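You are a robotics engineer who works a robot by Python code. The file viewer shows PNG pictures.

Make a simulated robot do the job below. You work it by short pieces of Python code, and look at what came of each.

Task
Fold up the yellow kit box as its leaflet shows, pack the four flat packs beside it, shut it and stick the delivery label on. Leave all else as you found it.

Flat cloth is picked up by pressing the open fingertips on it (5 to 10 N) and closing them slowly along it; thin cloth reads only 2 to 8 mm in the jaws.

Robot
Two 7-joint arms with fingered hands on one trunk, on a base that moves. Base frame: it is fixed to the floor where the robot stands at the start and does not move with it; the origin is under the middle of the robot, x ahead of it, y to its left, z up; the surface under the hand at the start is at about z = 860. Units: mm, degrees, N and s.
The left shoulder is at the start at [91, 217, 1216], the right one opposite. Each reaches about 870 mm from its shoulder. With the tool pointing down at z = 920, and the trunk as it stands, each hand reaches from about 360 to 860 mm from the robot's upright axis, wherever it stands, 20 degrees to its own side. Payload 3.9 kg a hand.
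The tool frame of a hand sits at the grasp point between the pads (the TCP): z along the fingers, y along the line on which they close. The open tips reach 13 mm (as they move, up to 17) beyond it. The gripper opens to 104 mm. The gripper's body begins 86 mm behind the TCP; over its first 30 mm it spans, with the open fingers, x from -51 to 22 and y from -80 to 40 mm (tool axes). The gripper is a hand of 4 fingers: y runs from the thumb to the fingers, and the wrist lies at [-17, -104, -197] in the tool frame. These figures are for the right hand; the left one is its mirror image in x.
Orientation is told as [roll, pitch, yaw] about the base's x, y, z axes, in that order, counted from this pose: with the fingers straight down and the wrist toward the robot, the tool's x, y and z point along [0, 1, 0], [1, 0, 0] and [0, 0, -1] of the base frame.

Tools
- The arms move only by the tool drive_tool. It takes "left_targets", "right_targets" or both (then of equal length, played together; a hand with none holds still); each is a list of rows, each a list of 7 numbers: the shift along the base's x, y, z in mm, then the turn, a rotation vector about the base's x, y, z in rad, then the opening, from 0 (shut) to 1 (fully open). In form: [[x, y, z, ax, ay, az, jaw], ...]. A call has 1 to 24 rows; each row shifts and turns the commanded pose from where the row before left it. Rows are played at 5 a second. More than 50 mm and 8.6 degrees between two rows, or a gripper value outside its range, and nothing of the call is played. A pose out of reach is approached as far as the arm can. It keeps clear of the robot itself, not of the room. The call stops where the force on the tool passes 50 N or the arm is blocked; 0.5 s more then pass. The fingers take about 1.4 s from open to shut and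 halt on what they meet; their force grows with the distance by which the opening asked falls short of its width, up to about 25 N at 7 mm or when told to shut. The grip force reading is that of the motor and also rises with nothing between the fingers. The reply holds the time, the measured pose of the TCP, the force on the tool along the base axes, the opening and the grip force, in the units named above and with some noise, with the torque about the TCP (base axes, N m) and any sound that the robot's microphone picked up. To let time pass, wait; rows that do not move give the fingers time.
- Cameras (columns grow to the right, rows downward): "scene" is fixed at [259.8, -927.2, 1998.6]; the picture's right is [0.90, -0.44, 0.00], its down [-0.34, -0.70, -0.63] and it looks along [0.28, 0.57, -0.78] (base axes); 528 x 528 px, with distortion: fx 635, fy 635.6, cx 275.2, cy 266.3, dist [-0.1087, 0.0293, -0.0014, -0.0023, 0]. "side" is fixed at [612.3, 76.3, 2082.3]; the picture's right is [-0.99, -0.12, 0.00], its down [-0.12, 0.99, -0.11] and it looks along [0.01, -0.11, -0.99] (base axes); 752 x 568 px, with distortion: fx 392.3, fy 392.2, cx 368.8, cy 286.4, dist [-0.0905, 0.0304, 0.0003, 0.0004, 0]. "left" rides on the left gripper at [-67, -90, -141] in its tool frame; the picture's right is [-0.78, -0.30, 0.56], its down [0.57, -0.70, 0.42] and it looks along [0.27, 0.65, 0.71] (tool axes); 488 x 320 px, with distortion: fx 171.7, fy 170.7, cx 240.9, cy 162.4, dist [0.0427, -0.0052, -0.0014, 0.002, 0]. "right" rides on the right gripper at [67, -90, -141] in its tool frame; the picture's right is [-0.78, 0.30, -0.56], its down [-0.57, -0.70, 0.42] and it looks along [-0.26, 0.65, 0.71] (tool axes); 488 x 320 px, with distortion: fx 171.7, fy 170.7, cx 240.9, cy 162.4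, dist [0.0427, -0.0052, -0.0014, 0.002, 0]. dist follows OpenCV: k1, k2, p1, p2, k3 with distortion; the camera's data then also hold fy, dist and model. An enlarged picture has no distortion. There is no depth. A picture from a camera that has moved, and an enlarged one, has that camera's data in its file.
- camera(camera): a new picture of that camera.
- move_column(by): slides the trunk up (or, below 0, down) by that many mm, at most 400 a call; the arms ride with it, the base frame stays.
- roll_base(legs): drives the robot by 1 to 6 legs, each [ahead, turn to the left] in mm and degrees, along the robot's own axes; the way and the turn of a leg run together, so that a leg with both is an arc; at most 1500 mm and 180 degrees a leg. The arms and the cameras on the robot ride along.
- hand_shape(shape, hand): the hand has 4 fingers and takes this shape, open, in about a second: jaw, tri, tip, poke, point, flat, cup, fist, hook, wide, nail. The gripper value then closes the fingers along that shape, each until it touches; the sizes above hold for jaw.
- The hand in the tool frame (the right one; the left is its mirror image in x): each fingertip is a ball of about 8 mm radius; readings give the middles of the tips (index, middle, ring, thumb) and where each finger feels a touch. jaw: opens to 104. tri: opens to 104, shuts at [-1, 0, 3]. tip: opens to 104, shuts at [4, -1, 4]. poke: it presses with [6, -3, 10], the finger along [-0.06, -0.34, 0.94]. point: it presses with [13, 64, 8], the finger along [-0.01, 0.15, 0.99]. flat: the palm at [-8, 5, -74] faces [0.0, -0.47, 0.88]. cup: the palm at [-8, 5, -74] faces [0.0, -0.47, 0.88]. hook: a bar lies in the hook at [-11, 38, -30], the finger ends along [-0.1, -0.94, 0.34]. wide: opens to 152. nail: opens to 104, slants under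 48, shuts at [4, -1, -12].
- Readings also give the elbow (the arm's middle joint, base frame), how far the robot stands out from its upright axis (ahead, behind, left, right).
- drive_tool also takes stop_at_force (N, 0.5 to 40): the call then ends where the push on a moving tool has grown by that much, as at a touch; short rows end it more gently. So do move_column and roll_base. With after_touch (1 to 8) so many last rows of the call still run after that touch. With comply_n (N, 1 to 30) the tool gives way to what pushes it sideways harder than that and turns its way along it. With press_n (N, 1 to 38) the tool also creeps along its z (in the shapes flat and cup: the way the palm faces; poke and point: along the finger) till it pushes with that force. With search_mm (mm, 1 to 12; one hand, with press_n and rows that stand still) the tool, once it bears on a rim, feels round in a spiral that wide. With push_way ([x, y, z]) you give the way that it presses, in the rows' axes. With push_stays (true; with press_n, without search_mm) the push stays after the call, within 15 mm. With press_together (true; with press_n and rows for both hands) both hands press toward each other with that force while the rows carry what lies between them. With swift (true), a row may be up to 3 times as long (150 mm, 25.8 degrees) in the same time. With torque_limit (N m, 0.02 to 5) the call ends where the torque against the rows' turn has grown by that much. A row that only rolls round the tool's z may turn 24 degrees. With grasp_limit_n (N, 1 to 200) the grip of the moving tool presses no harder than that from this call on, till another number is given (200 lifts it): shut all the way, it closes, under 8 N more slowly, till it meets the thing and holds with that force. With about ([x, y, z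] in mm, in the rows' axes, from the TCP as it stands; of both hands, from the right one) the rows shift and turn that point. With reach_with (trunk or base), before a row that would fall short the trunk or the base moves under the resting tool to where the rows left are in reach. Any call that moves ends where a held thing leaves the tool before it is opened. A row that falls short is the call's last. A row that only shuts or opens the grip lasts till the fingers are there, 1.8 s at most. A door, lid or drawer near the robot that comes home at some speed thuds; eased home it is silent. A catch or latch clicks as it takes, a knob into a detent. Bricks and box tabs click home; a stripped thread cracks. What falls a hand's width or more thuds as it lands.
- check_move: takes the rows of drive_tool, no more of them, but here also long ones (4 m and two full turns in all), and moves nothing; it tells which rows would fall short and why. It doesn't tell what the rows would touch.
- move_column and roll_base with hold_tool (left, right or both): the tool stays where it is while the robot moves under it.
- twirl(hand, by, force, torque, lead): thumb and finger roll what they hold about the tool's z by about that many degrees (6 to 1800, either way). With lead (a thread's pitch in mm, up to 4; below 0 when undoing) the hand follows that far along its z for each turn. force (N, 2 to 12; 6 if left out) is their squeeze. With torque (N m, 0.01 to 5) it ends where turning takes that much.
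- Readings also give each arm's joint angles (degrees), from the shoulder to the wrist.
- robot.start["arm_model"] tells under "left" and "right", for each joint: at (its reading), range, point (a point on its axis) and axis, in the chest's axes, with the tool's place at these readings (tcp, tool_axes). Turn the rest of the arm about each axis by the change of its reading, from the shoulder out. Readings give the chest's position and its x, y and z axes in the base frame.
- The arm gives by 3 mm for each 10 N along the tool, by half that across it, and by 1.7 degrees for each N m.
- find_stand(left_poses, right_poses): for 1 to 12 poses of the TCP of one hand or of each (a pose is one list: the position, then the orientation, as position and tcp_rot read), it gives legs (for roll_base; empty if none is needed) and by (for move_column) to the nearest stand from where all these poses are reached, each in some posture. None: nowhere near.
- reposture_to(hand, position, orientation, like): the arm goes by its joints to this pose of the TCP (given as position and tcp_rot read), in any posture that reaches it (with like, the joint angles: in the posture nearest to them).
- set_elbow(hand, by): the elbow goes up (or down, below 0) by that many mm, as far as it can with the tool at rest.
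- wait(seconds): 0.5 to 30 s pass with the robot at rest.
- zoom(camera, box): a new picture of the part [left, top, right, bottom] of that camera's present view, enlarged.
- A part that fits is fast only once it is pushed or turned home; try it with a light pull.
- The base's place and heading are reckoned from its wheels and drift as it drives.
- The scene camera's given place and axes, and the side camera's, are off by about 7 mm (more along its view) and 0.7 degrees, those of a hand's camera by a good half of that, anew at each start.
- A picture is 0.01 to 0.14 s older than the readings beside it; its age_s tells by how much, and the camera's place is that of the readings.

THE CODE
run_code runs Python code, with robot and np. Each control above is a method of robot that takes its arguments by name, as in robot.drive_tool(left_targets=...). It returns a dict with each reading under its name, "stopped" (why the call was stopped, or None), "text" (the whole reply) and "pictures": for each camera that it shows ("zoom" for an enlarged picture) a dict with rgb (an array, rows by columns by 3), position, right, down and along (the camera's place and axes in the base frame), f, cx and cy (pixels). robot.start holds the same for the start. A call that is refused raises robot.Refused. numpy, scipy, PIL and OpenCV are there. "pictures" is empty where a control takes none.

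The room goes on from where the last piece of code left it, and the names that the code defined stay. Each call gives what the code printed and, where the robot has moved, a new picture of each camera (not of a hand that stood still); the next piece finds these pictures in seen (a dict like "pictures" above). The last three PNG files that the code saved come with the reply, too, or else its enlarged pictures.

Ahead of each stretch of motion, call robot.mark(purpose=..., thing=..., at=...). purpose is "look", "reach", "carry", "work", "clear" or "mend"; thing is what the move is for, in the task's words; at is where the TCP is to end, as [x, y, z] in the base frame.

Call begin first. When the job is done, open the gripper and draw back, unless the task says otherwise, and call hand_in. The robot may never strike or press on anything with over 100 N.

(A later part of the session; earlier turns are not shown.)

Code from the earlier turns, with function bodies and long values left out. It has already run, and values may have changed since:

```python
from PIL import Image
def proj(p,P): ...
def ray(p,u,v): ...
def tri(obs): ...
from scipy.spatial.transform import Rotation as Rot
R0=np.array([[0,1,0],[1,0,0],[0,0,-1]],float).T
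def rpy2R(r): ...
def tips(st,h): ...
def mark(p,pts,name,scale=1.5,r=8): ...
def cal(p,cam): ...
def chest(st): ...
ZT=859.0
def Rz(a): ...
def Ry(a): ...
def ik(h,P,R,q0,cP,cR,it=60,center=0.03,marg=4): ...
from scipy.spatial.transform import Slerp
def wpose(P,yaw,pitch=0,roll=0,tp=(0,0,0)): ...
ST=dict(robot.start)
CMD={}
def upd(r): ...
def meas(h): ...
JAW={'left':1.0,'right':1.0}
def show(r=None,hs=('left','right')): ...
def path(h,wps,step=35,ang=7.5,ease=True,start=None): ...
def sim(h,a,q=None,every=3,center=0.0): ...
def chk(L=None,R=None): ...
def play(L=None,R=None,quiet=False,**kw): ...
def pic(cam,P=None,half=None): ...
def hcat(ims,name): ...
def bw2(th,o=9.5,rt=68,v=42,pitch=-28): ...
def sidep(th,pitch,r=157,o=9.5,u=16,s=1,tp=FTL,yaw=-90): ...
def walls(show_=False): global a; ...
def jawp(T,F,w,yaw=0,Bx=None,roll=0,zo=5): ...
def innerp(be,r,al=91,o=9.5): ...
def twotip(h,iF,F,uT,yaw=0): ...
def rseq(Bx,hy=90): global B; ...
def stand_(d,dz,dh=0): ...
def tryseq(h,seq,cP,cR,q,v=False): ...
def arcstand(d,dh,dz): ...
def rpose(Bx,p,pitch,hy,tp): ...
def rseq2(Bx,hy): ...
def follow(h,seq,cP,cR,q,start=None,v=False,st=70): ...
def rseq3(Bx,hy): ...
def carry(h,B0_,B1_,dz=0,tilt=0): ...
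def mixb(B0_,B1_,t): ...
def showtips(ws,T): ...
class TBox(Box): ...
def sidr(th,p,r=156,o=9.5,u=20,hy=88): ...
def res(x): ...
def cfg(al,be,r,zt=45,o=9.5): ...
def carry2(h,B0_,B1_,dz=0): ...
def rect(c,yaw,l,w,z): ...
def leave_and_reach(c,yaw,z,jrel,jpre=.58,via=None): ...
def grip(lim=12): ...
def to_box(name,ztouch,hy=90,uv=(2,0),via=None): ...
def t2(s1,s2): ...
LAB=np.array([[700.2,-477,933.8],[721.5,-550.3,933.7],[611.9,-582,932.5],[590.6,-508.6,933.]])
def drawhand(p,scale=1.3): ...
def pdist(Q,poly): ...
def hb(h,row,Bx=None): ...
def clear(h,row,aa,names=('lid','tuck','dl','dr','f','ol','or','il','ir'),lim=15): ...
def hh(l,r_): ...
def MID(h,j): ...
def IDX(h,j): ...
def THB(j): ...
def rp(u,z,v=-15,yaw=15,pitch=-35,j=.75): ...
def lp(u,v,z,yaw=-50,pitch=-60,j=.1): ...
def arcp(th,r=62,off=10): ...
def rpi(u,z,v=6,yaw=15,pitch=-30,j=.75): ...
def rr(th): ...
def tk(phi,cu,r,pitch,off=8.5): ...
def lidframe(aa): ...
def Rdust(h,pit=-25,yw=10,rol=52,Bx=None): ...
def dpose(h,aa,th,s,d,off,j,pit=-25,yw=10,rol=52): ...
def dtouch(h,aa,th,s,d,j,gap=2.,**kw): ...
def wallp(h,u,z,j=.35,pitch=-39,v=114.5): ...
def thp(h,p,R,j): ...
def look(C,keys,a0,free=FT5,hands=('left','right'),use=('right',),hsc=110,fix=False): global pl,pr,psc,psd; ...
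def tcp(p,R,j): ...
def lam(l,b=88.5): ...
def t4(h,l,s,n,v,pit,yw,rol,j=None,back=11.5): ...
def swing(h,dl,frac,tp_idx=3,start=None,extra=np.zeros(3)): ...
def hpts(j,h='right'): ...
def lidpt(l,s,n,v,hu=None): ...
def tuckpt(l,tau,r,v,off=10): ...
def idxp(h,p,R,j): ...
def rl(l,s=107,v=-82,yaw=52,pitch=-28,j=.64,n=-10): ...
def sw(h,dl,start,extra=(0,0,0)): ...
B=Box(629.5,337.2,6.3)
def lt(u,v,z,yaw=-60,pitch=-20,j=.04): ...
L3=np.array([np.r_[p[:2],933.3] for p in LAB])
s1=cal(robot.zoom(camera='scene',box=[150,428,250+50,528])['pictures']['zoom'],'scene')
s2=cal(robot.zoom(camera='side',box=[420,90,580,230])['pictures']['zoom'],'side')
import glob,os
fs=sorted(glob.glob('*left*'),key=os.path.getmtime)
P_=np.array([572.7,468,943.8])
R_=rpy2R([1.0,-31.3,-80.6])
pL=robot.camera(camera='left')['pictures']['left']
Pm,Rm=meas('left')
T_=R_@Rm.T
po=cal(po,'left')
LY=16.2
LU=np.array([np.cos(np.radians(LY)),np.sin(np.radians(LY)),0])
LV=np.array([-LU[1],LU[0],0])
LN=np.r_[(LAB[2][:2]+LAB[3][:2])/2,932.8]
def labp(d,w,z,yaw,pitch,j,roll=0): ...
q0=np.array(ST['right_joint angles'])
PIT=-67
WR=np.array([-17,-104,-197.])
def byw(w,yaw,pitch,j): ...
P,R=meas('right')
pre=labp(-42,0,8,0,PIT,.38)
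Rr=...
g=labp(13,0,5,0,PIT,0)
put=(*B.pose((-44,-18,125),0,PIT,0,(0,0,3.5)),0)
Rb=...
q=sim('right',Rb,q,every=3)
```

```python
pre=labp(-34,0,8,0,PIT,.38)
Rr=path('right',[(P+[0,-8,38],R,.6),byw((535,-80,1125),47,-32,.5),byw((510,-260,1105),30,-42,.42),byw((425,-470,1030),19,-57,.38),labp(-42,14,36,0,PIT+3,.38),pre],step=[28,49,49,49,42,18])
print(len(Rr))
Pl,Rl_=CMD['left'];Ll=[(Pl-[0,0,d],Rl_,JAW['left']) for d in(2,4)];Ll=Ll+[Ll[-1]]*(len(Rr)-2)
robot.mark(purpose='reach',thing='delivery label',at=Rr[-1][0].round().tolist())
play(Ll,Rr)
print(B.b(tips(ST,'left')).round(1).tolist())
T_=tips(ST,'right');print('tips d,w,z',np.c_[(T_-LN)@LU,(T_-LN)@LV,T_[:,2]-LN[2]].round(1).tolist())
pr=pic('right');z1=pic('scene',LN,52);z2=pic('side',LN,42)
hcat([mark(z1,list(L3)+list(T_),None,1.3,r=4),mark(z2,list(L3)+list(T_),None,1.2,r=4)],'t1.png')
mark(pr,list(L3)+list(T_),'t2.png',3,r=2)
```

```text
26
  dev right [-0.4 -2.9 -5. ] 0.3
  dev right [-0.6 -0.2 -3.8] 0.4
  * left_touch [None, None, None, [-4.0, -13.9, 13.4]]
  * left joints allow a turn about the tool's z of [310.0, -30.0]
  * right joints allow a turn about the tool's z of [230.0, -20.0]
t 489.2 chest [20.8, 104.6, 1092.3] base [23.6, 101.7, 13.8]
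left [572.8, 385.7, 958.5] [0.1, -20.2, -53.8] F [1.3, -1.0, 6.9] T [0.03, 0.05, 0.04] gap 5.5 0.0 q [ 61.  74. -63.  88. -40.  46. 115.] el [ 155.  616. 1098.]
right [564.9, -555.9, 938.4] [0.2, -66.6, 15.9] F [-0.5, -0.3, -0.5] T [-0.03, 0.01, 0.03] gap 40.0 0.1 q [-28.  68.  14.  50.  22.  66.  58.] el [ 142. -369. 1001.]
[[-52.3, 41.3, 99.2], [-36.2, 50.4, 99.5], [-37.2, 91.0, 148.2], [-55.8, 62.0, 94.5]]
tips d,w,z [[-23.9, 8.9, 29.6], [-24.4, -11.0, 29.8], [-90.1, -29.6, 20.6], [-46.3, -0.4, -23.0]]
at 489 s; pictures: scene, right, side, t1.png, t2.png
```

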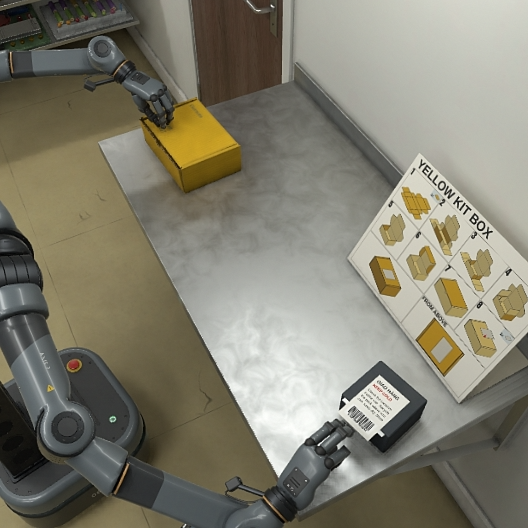

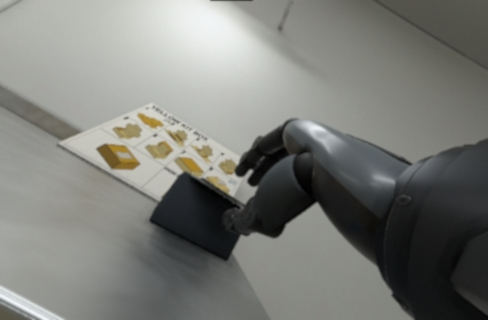

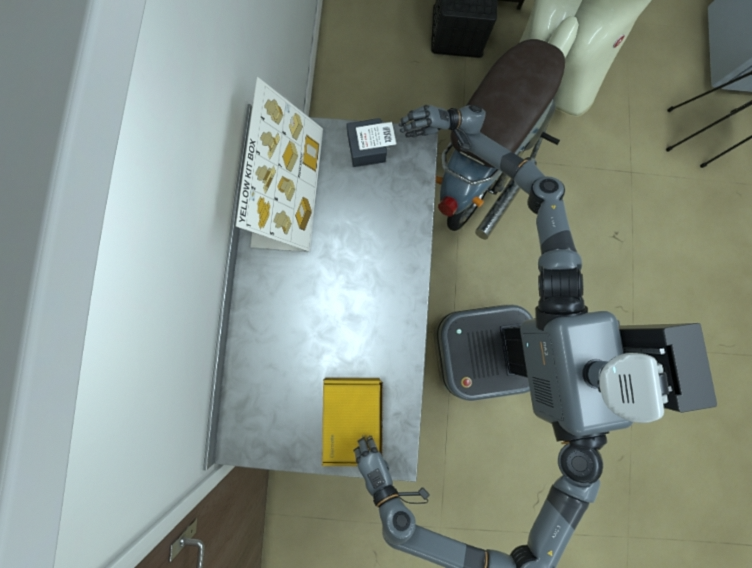

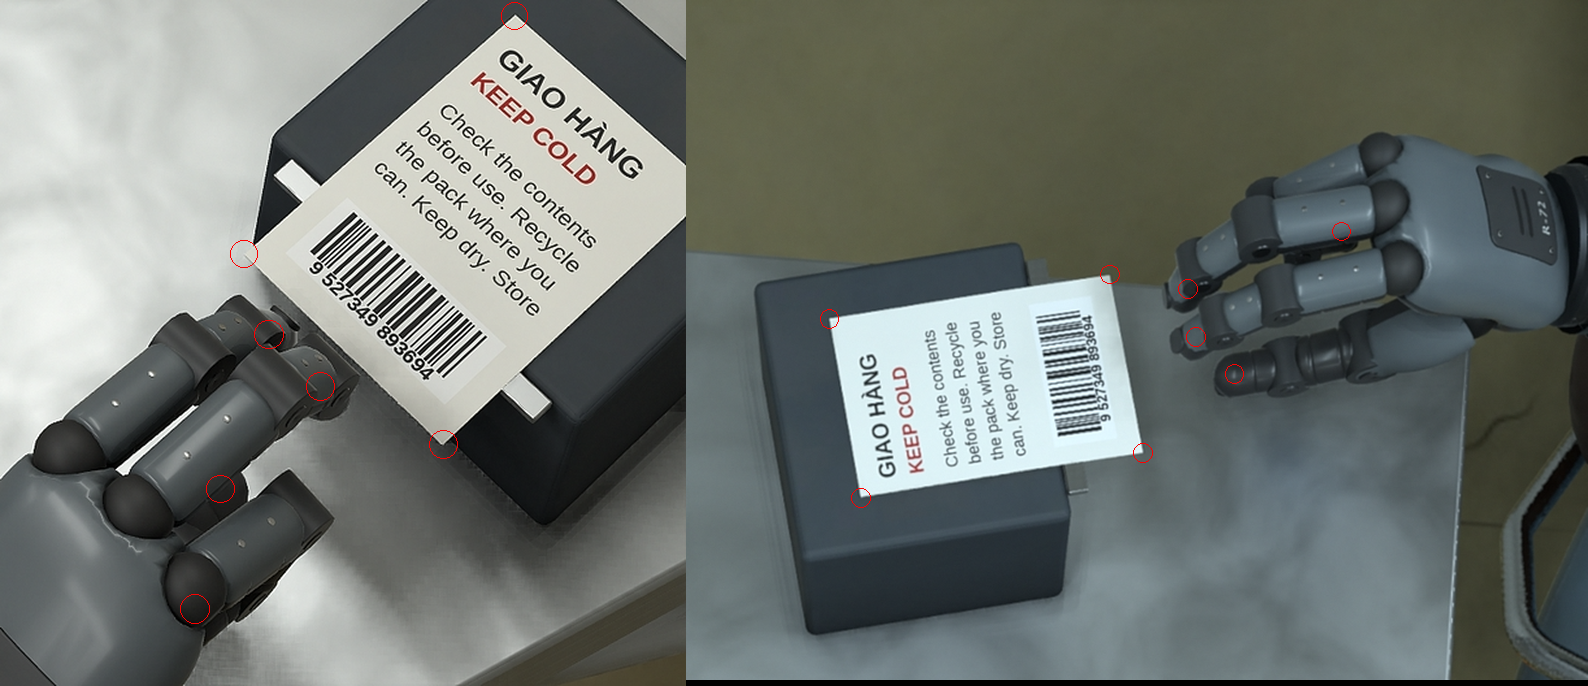

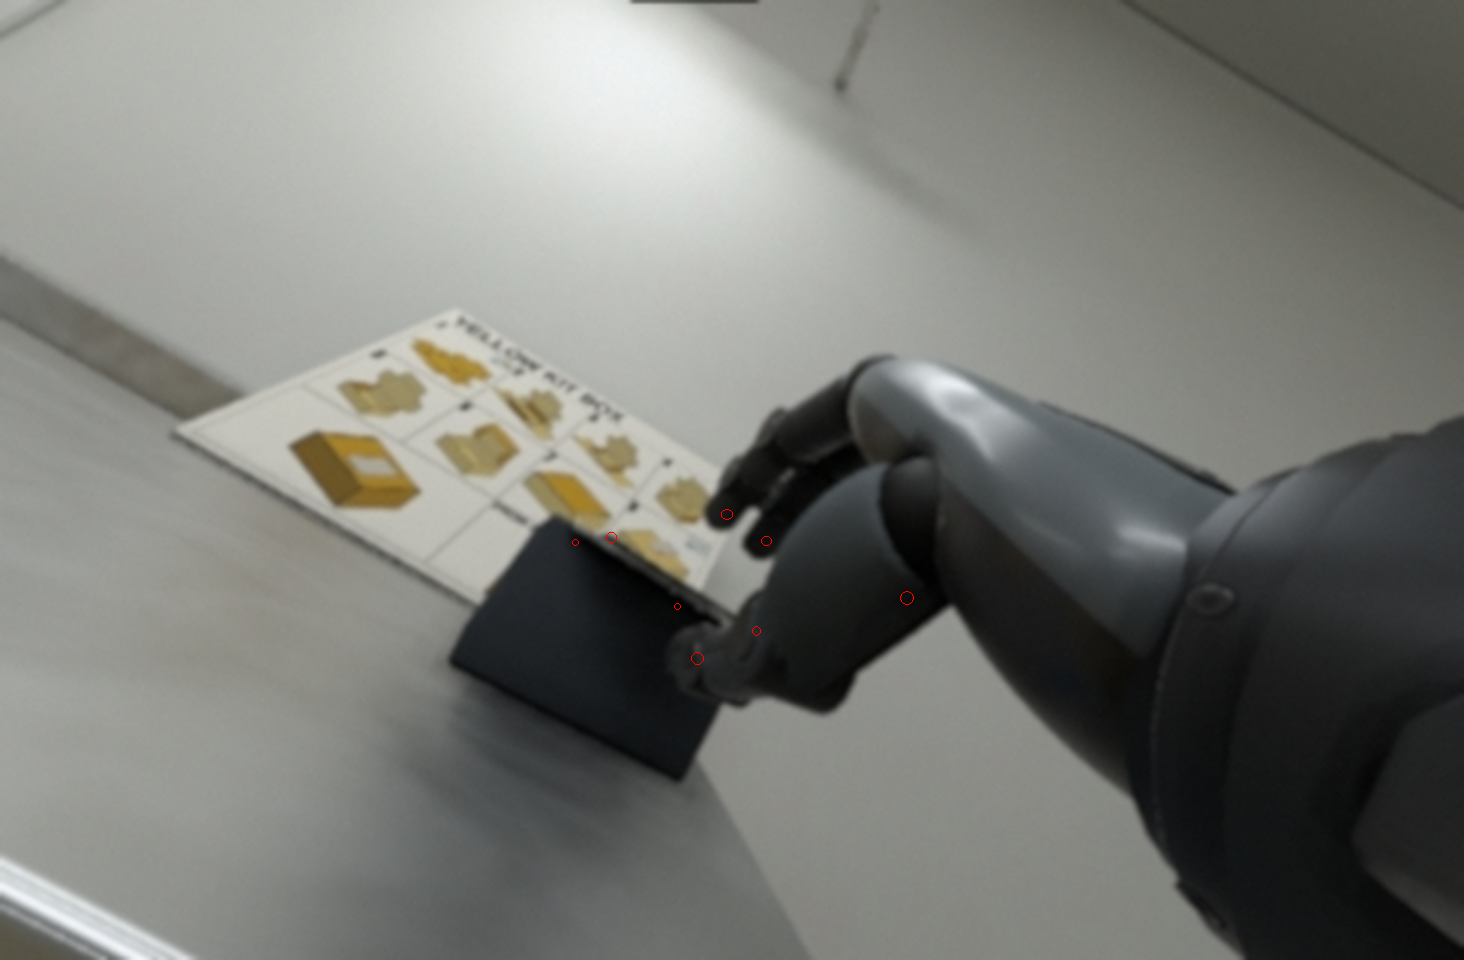

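```python
z3=pic('right',LN,36)
im=mark(z3,list(L3)+list(T_),None,3,r=1)
im=Image.fromarray((255*(np.asarray(im)/255.)**.6).astype(np.uint8));im.save('t1.png')
print(z3['position'].round(1), proj(z3,L3).round(1)*3)
z4=pic('left',LN,22);im=mark(z4,list(L3)+list(T_),None,2.4,r=2);im.save('t2.png');print(z4['position'].round())
```

```text
[ 380.6 -537.9  907. ] [[ 270.3  273.6]
 [ 720.6  559.5]
 [1072.2  669.6]
 [ 429.3  250.5]]
[ 440.  458. 1059.]
at 489 s; pictures: t1.png, t2.png
```

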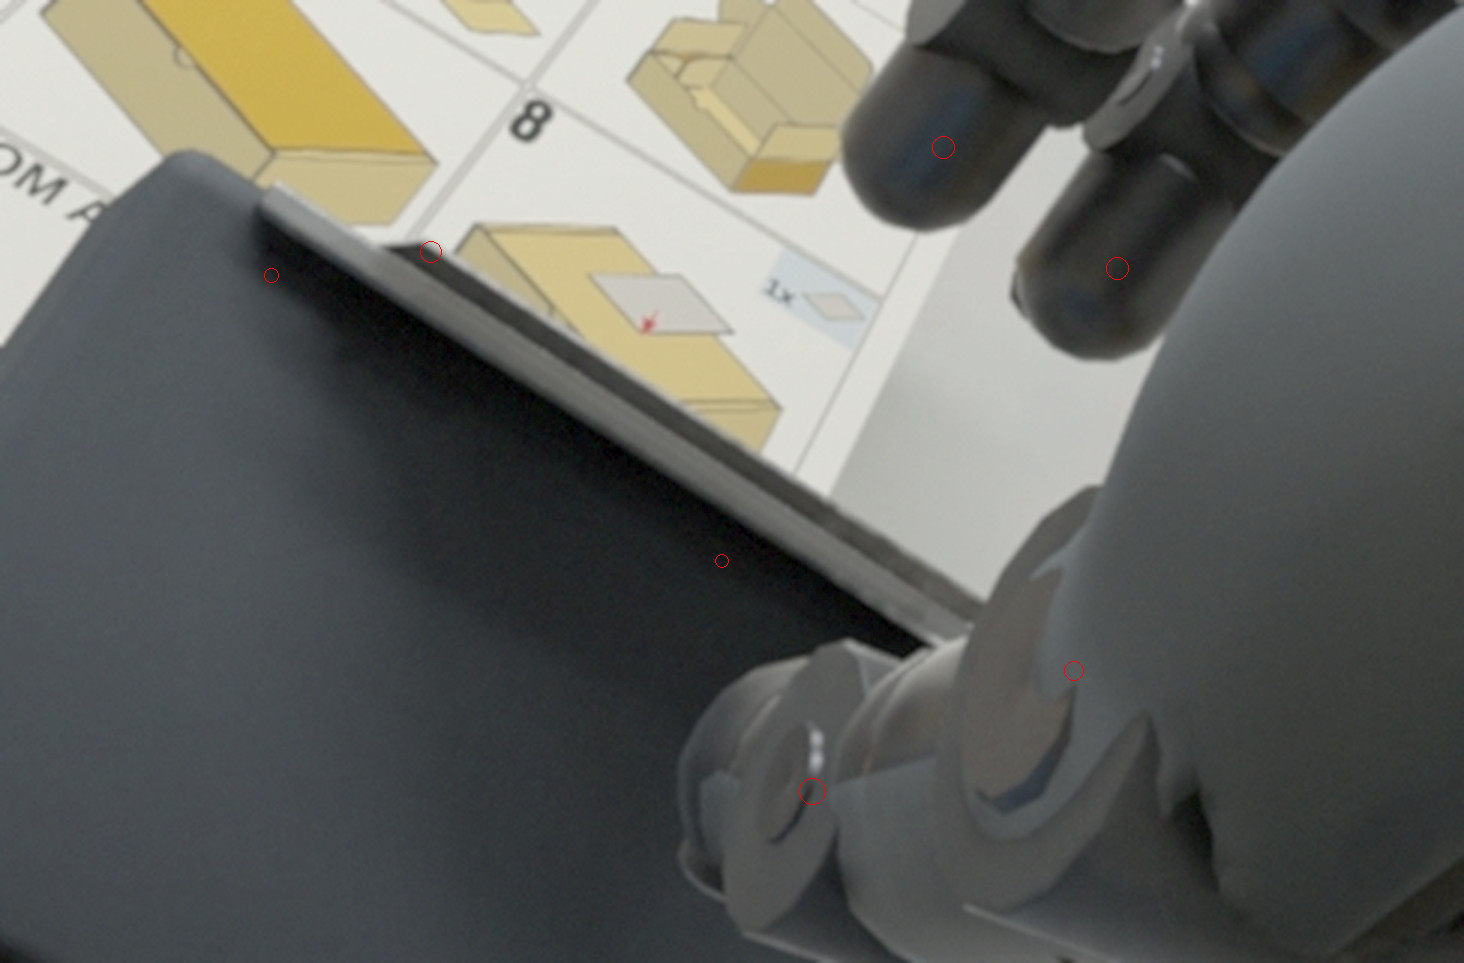

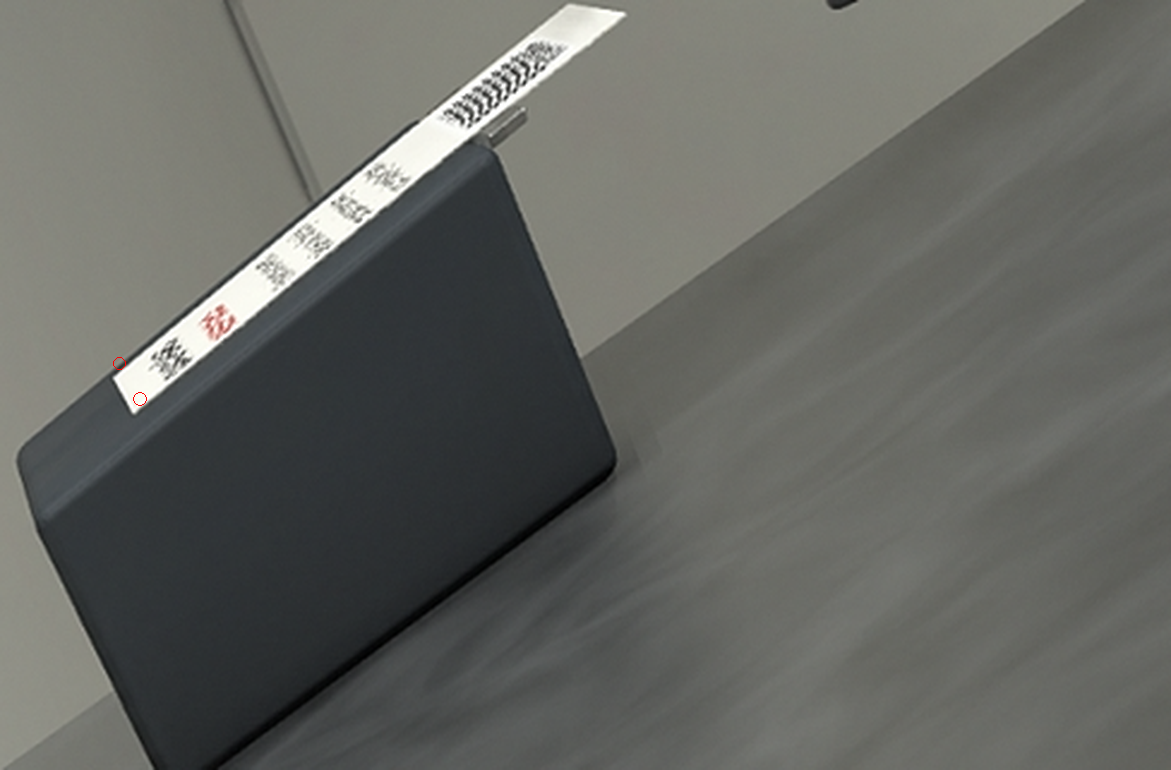

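```python
g=labp(13,1,8,0,PIT,.3)
Rr=path('right',[labp(-8,1,8,0,PIT,.36),g],step=[18,11])
robot.mark(purpose='reach',thing='delivery label',at=g[0].round().tolist())
play(R=Rr,quiet=True)
T_=tips(ST,'right');tt=np.c_[(T_-LN)@LU,(T_-LN)@LV,T_[:,2]-LN[2]];print('tips d,w,z',tt.round(1).tolist(),ST['right_contact_force'],ST['right_touch'])
if all(t is None for t in ST['right_touch']):
    grip(10)
show()
T_=tips(ST,'right');print('tips d,w,z',np.c_[(T_-LN)@LU,(T_-LN)@LV,T_[:,2]-LN[2]].round(1).tolist())
z1=pic('scene',LN,52);z3=pic('right',LN,45);z4=pic('left',LN+[20,0,25],26)
hcat([Image.fromarray(z1['rgb']).resize((590,590)),Image.fromarray(z3['rgb']).resize((900,590),Image.LANCZOS)],'t1.png')
Image.fromarray(z4['rgb']).resize((1200,787),Image.LANCZOS).save('t2.png')
```

```text
dev right [-0.6 -0.6 -3.1] 0.3
tips d,w,z [[22.5, 9.4, 26.3], [21.4, -10.3, 25.4], [-43.2, -29.0, 21.2], [2.0, 0.9, -17.0]] [0.2, -0.6, 1.0] [None, [-14.6, 42.7, 13.7], None, None]
t 490.7 chest [20.7, 104.6, 1092.4] base [23.5, 101.7, 13.8]
left [572.6, 385.7, 958.6] [0.1, -20.2, -53.8] F [1.0, -1.7, 7.9] T [0.05, 0.02, 0.01] gap 4.8 0.2 q [ 61.  74. -63.  88. -40.  46. 115.] el [ 155.  616. 1098.]
right [609.8, -542.2, 939.1] [0.2, -66.7, 16.0] F [0.2, -0.6, 1.0] T [0.01, 0.04, 0.0] gap 31.6 0.1 q [-18.  69.   8.  47.  21.  64.  58.] el [ 172. -368.  995.]
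tips d,w,z [[22.5, 9.4, 26.3], [21.4, -10.3, 25.4], [-43.2, -29.0, 21.2], [2.0, 0.9, -17.0]]
at 491 s; pictures: scene, right, side, t1.png, t2.png
```

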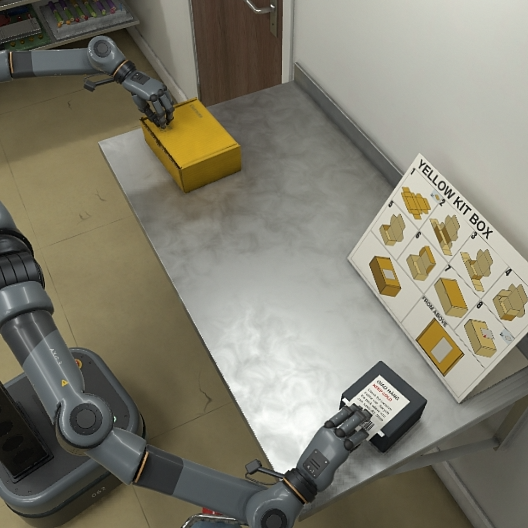

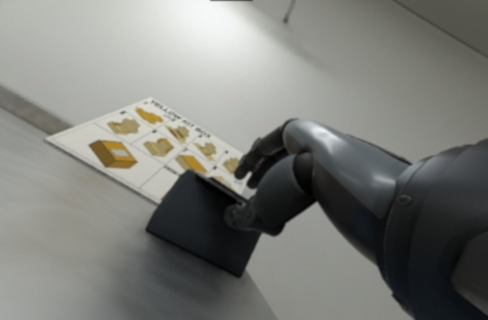

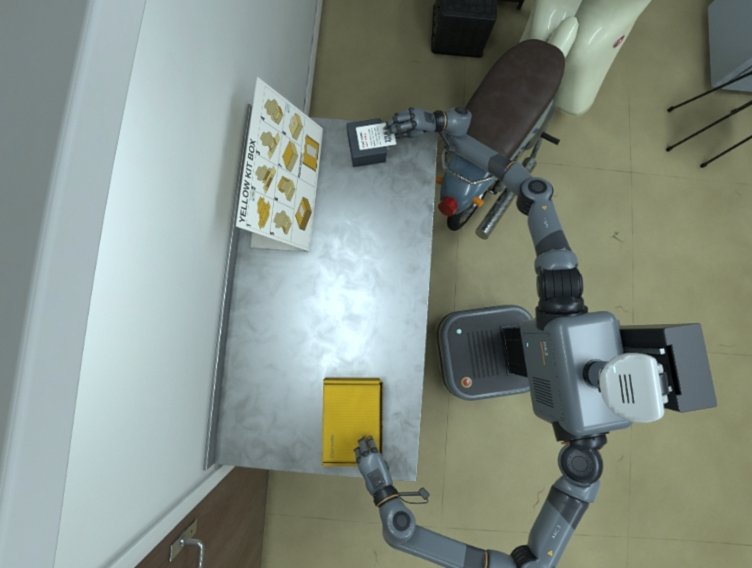

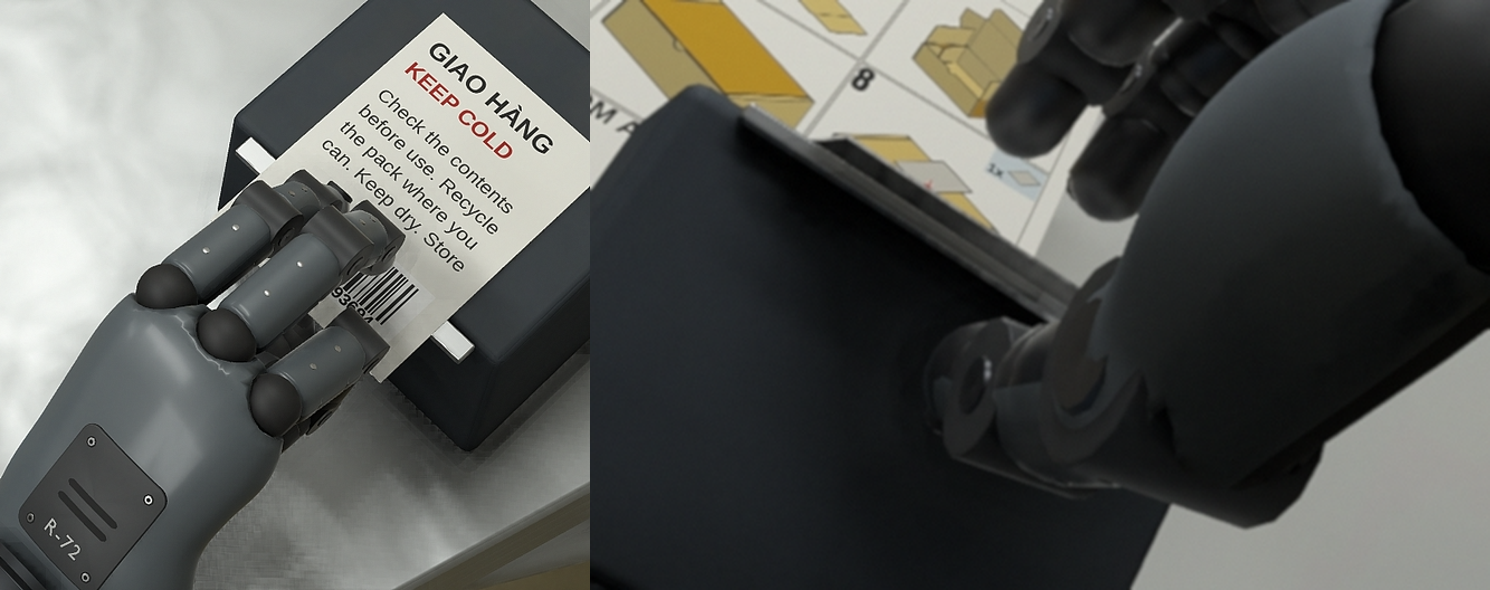

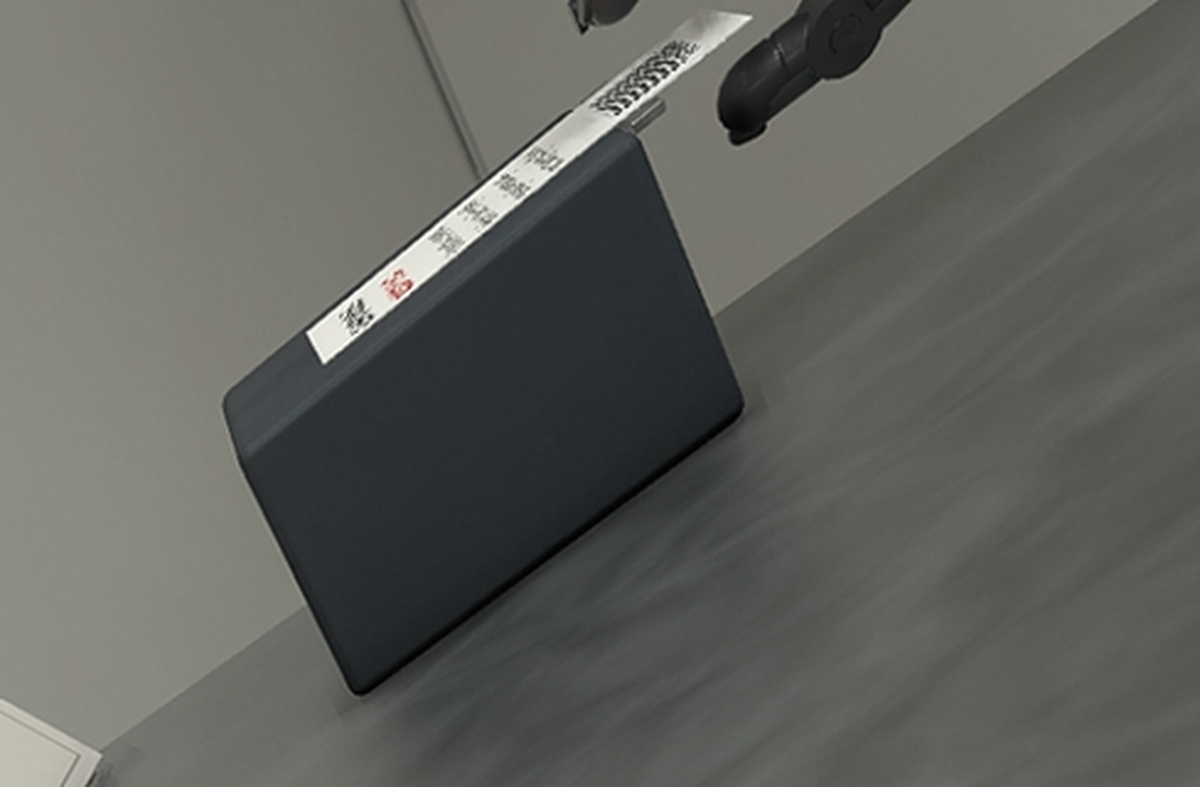

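```python
_upd=upd
def upd(r):
    for h in('left','right'):
        if h+'_position' in r: ST[h+'_touch']=r.get(h+'_touch',[None]*4)
    return _upd(r)
grip(10)
show(hs=('right',))
T_=tips(ST,'right');print('tips d,w,z',np.c_[(T_-LN)@LU,(T_-LN)@LV,T_[:,2]-LN[2]].round(1).tolist())
z1=pic('scene',LN,52);z3=pic('right',LN,45);z4=pic('left',LN+[20,0,25],26)
hcat([Image.fromarray(z1['rgb']).resize((590,590)),Image.fromarray(z3['rgb']).resize((900,590),Image.LANCZOS)],'t1.png')
Image.fromarray(z4['rgb']).resize((1200,787),Image.LANCZOS).save('t2.png')
```

```text
dev right [-1.   0.  -3.1] 0.2
grip 0.3 10.7 [[7.3, -0.4, 5.7], [-11.9, -0.7, 7.5], None, [0.3, -3.6, -1.6]] [1.9, -0.2, 2.2] [609.4, -541.6, 939.1]
t 492.8 chest [20.6, 104.8, 1092.4] base [23.6, 101.7, 13.8]
right [609.4, -541.6, 939.1] [0.1, -66.8, 16.2] F [1.9, -0.2, 2.2] T [-0.01, -0.09, 0.0] gap 0.3 10.7 q [-18.  69.   8.  47.  21.  64.  58.] el [ 172. -368.  995.]
tips d,w,z [[15.4, 8.5, 8.6], [14.2, -9.6, 9.0], [-47.9, -28.6, 23.0], [6.4, 1.2, -2.9]]
at 493 s; pictures: scene, right, side, t1.png, t2.png
```

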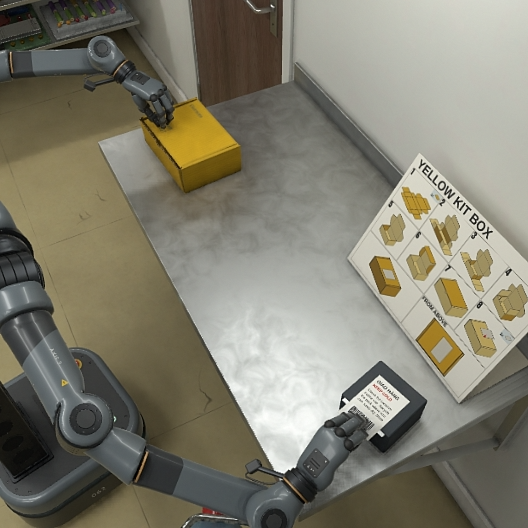

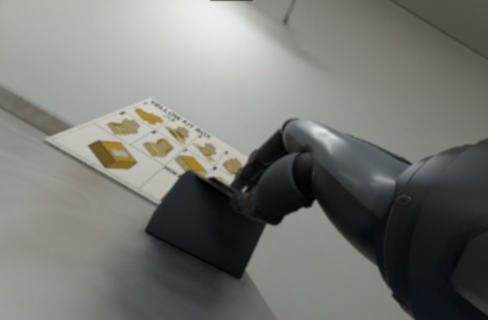

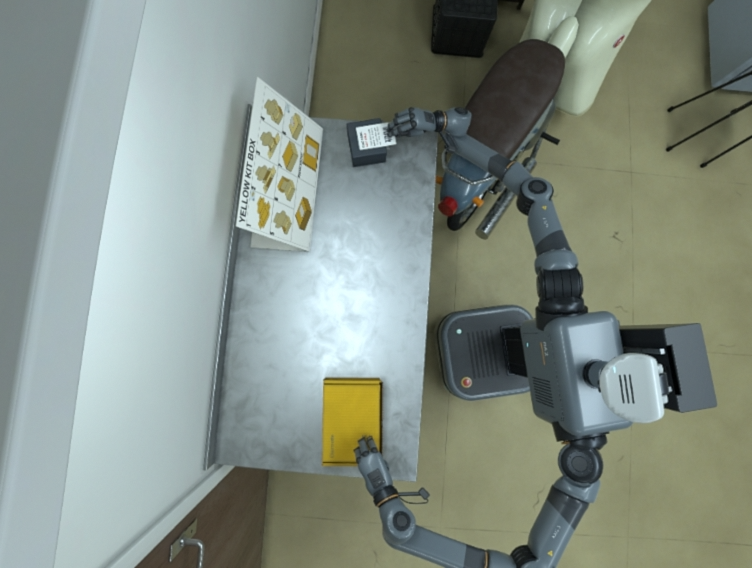

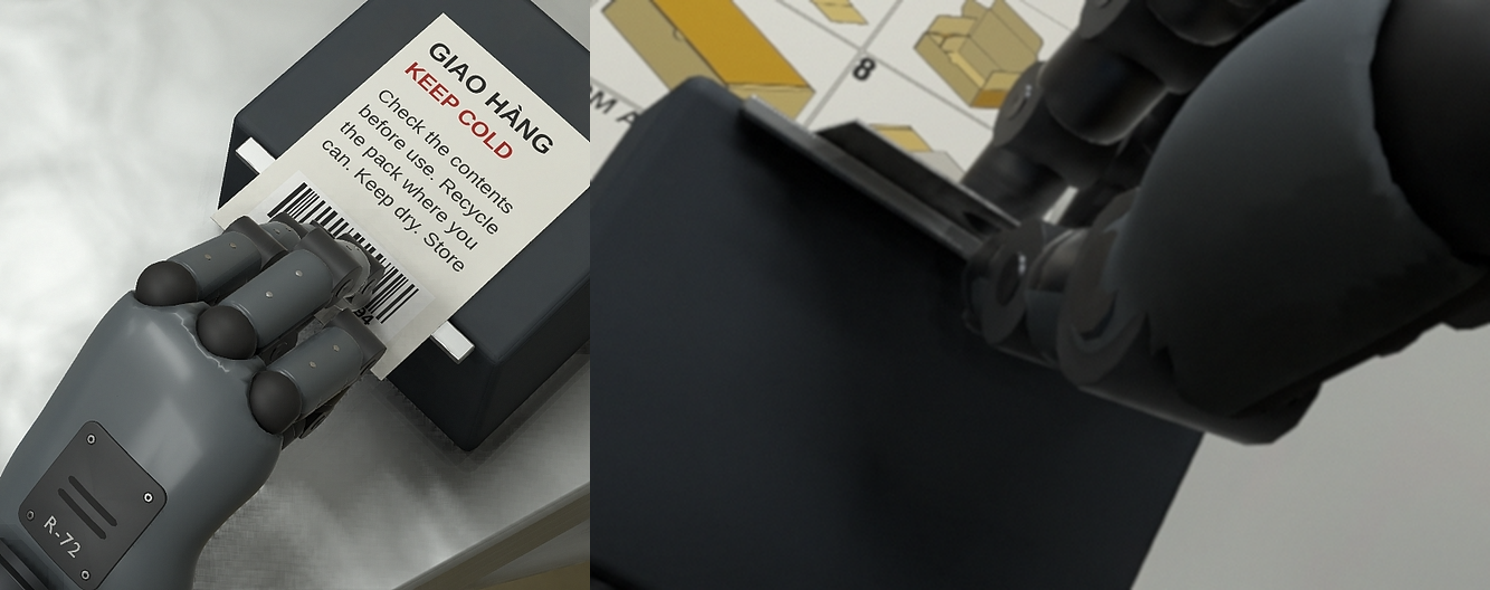

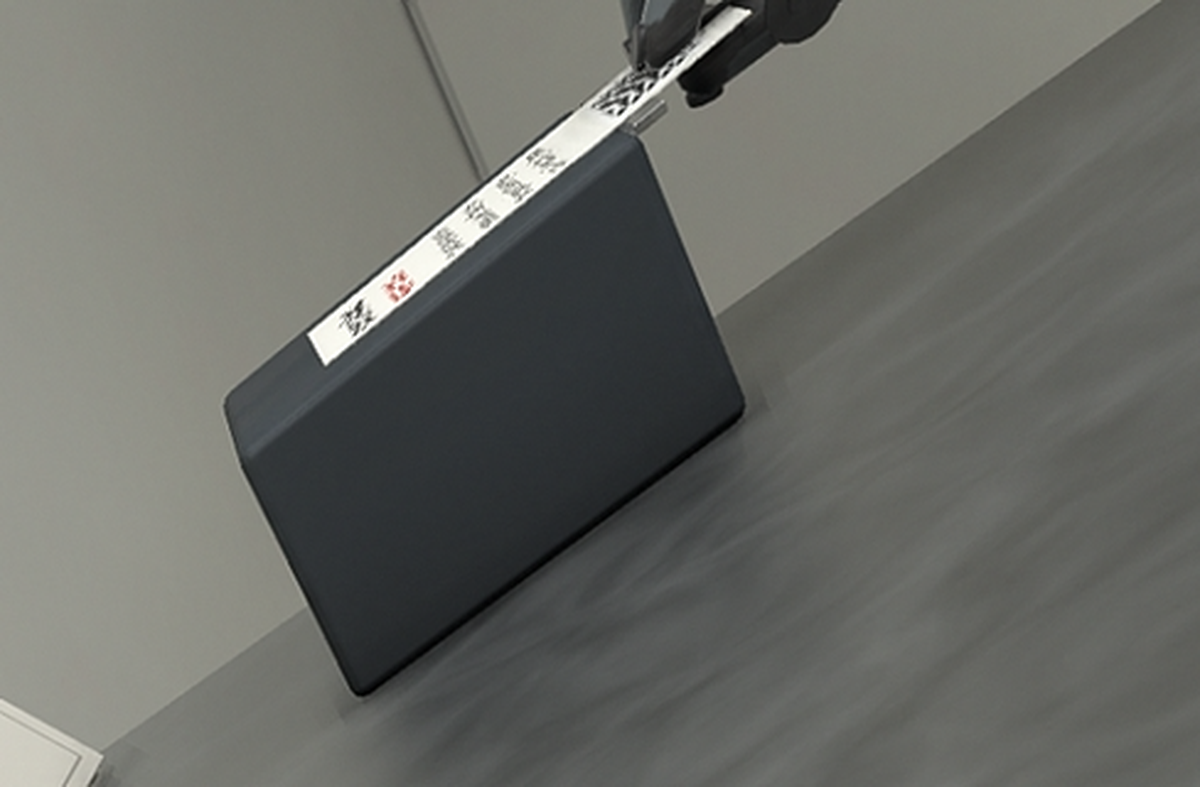

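```python
P,R=CMD['right']
Rr=[(P+LU*f+[0,0,z],R,0.) for z,f in[(3,0),(7,0),(12,.3),(18,1),(25,2)]]
robot.mark(purpose='carry',thing='delivery label',at=Rr[-1][0].round().tolist())
play(R=Rr,stop_at_force=8)
T_=tips(ST,'right');print('tips d,w,z',np.c_[(T_-LN)@LU,(T_-LN)@LV,T_[:,2]-LN[2]].round(1).tolist())
z1=pic('scene',LN+LU*30,52);z3=pic('right',LN+LU*10+[0,0,10],50);z4=pic('left',LN+[20,0,25],30)
hcat([Image.fromarray(z1['rgb']).resize((590,590)),Image.fromarray(z3['rgb']).resize((900,590),Image.LANCZOS)],'t1.png')
Image.fromarray(z4['rgb']).resize((1200,787),Image.LANCZOS).save('t2.png')
```

```text
dev right [-0.6 -2.1 -4.7] 0.4
  * left_touch [None, None, None, [-4.4, -14.2, 12.7]]
  * right_touch [[6.5, -1.6, 2.8], [-10.9, -2.1, 2.9], None, [-0.6, -2.8, 2.7]]
  * right joints allow a turn about the tool's z of [220.0, -20.0]
t 494.4 chest [20.7, 104.6, 1092.4] base [23.5, 101.7, 13.8]
right [611.7, -543.2, 962.5] [0.3, -66.6, 15.9] F [0.4, -0.6, 0.2] T [0.04, 0.03, 0.01] gap 0.4 10.6 q [-22.  71.  11.  50.  21.  61.  60.] el [ 163. -371. 1003.]
tips d,w,z [[16.0, 6.2, 31.8], [15.3, -11.4, 32.4], [-50.0, -31.2, 50.7], [9.3, -0.9, 22.0]]
at 494 s; pictures: scene, right, side, t1.png, t2.png
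```

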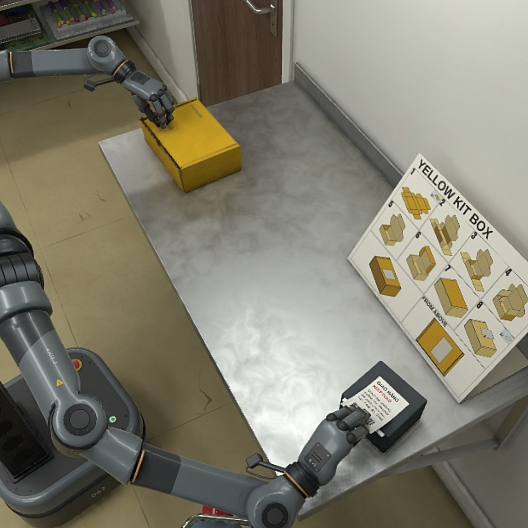

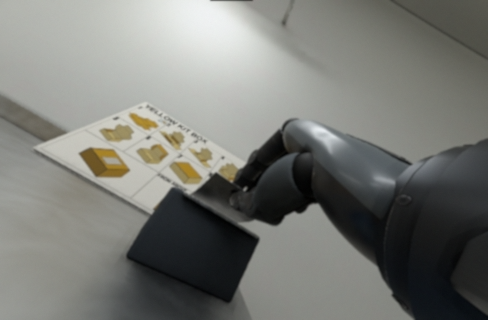

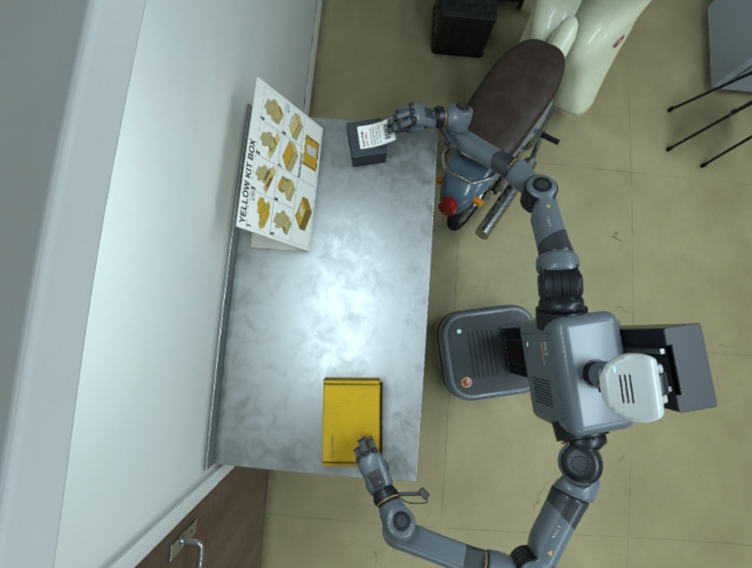

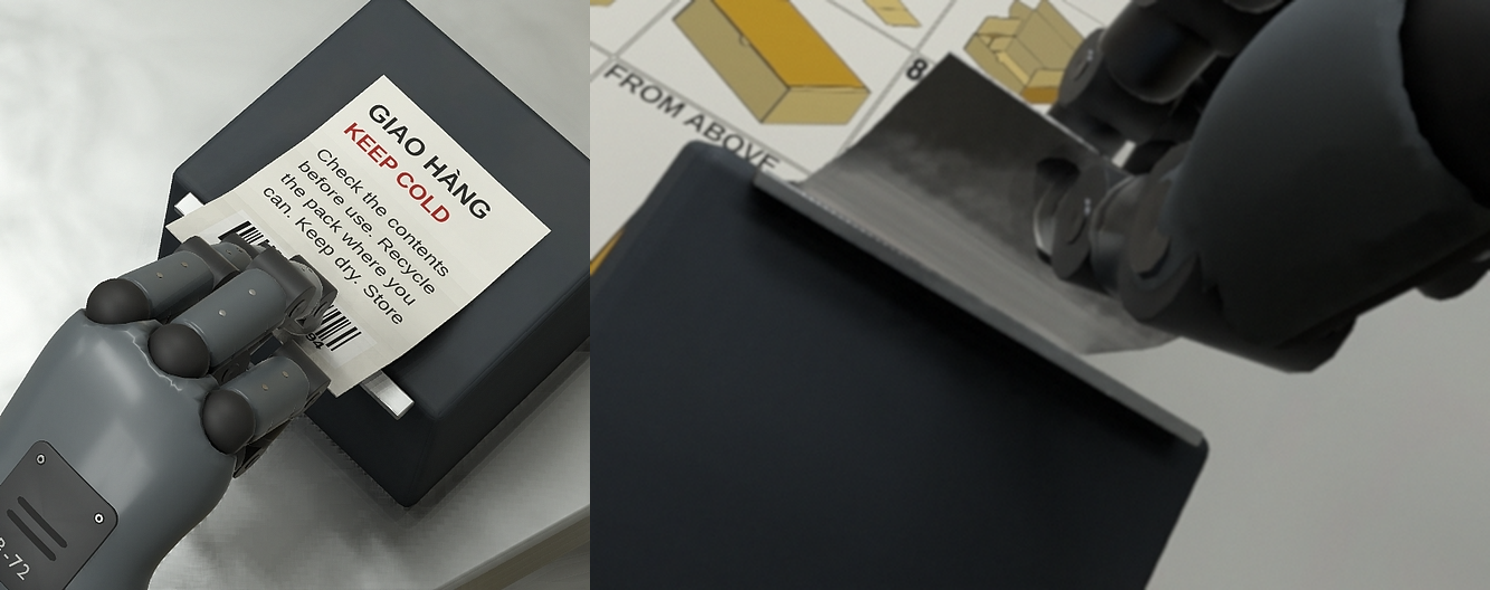

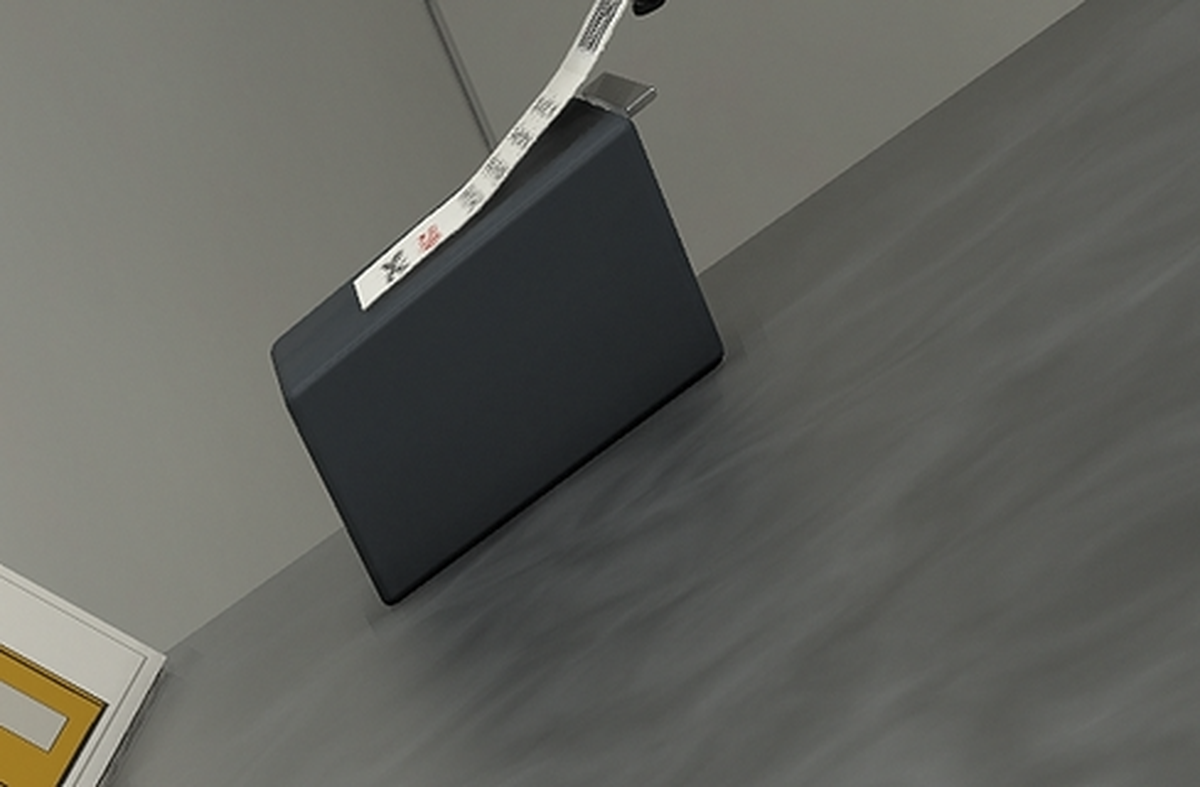

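```python
P,R=CMD['right']
Rr=[(P+LU*f+[0,0,z],R,0.) for z,f in[(6,1.5),(14,4.5),(23,8),(33,12),(43,16),(52,19)]]
robot.mark(purpose='carry',thing='delivery label',at=Rr[-1][0].round().tolist())
play(R=Rr,stop_at_force=6)
T_=tips(ST,'right');print('tips d,w,z',np.c_[(T_-LN)@LU,(T_-LN)@LV,T_[:,2]-LN[2]].round(1).tolist())
Cq=LN+LU*60+[0,0,40]
z1=pic('scene',Cq,52);z2=pic('side',Cq,42);z3=pic('right',Cq,50);z4=pic('left',Cq,30)
hcat([Image.fromarray(z1['rgb']),Image.fromarray(z2['rgb'])],'t1.png')
hcat([Image.fromarray(z3['rgb']).resize((900,590),Image.LANCZOS),Image.fromarray(z4['rgb']).resize((900,590),Image.LANCZOS)],'t2.png')
```

```text
dev right [-0.  -0.8 -4.4] 0.4
  * left_touch [None, None, None, [-3.9, -14.0, 12.7]]
  * right_touch [[7.4, -2.5, 2.9], [-10.8, -2.2, 3.0], None, [-0.3, -2.0, 1.9]]
  * right joints allow a turn about the tool's z of [210.0, -20.0]
t 497.0 chest [20.4, 105.8, 1086.7] base [23.5, 101.7, 13.8]
right [630.5, -536.6, 1014.8] [0.2, -66.6, 16.0] F [0.6, -1.4, -0.4] T [0.01, -0.04, -0.01] gap 0.0 10.2 q [-26.  76.  15.  55.  24.  56.  62.] el [ 167. -379. 1030.]
tips d,w,z [[35.9, 7.3, 84.1], [35.2, -10.3, 84.7], [-30.0, -29.6, 103.2], [29.1, 0.3, 73.0]]
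at 497 s; pictures: scene, right, side, t1.png, t2.png
```

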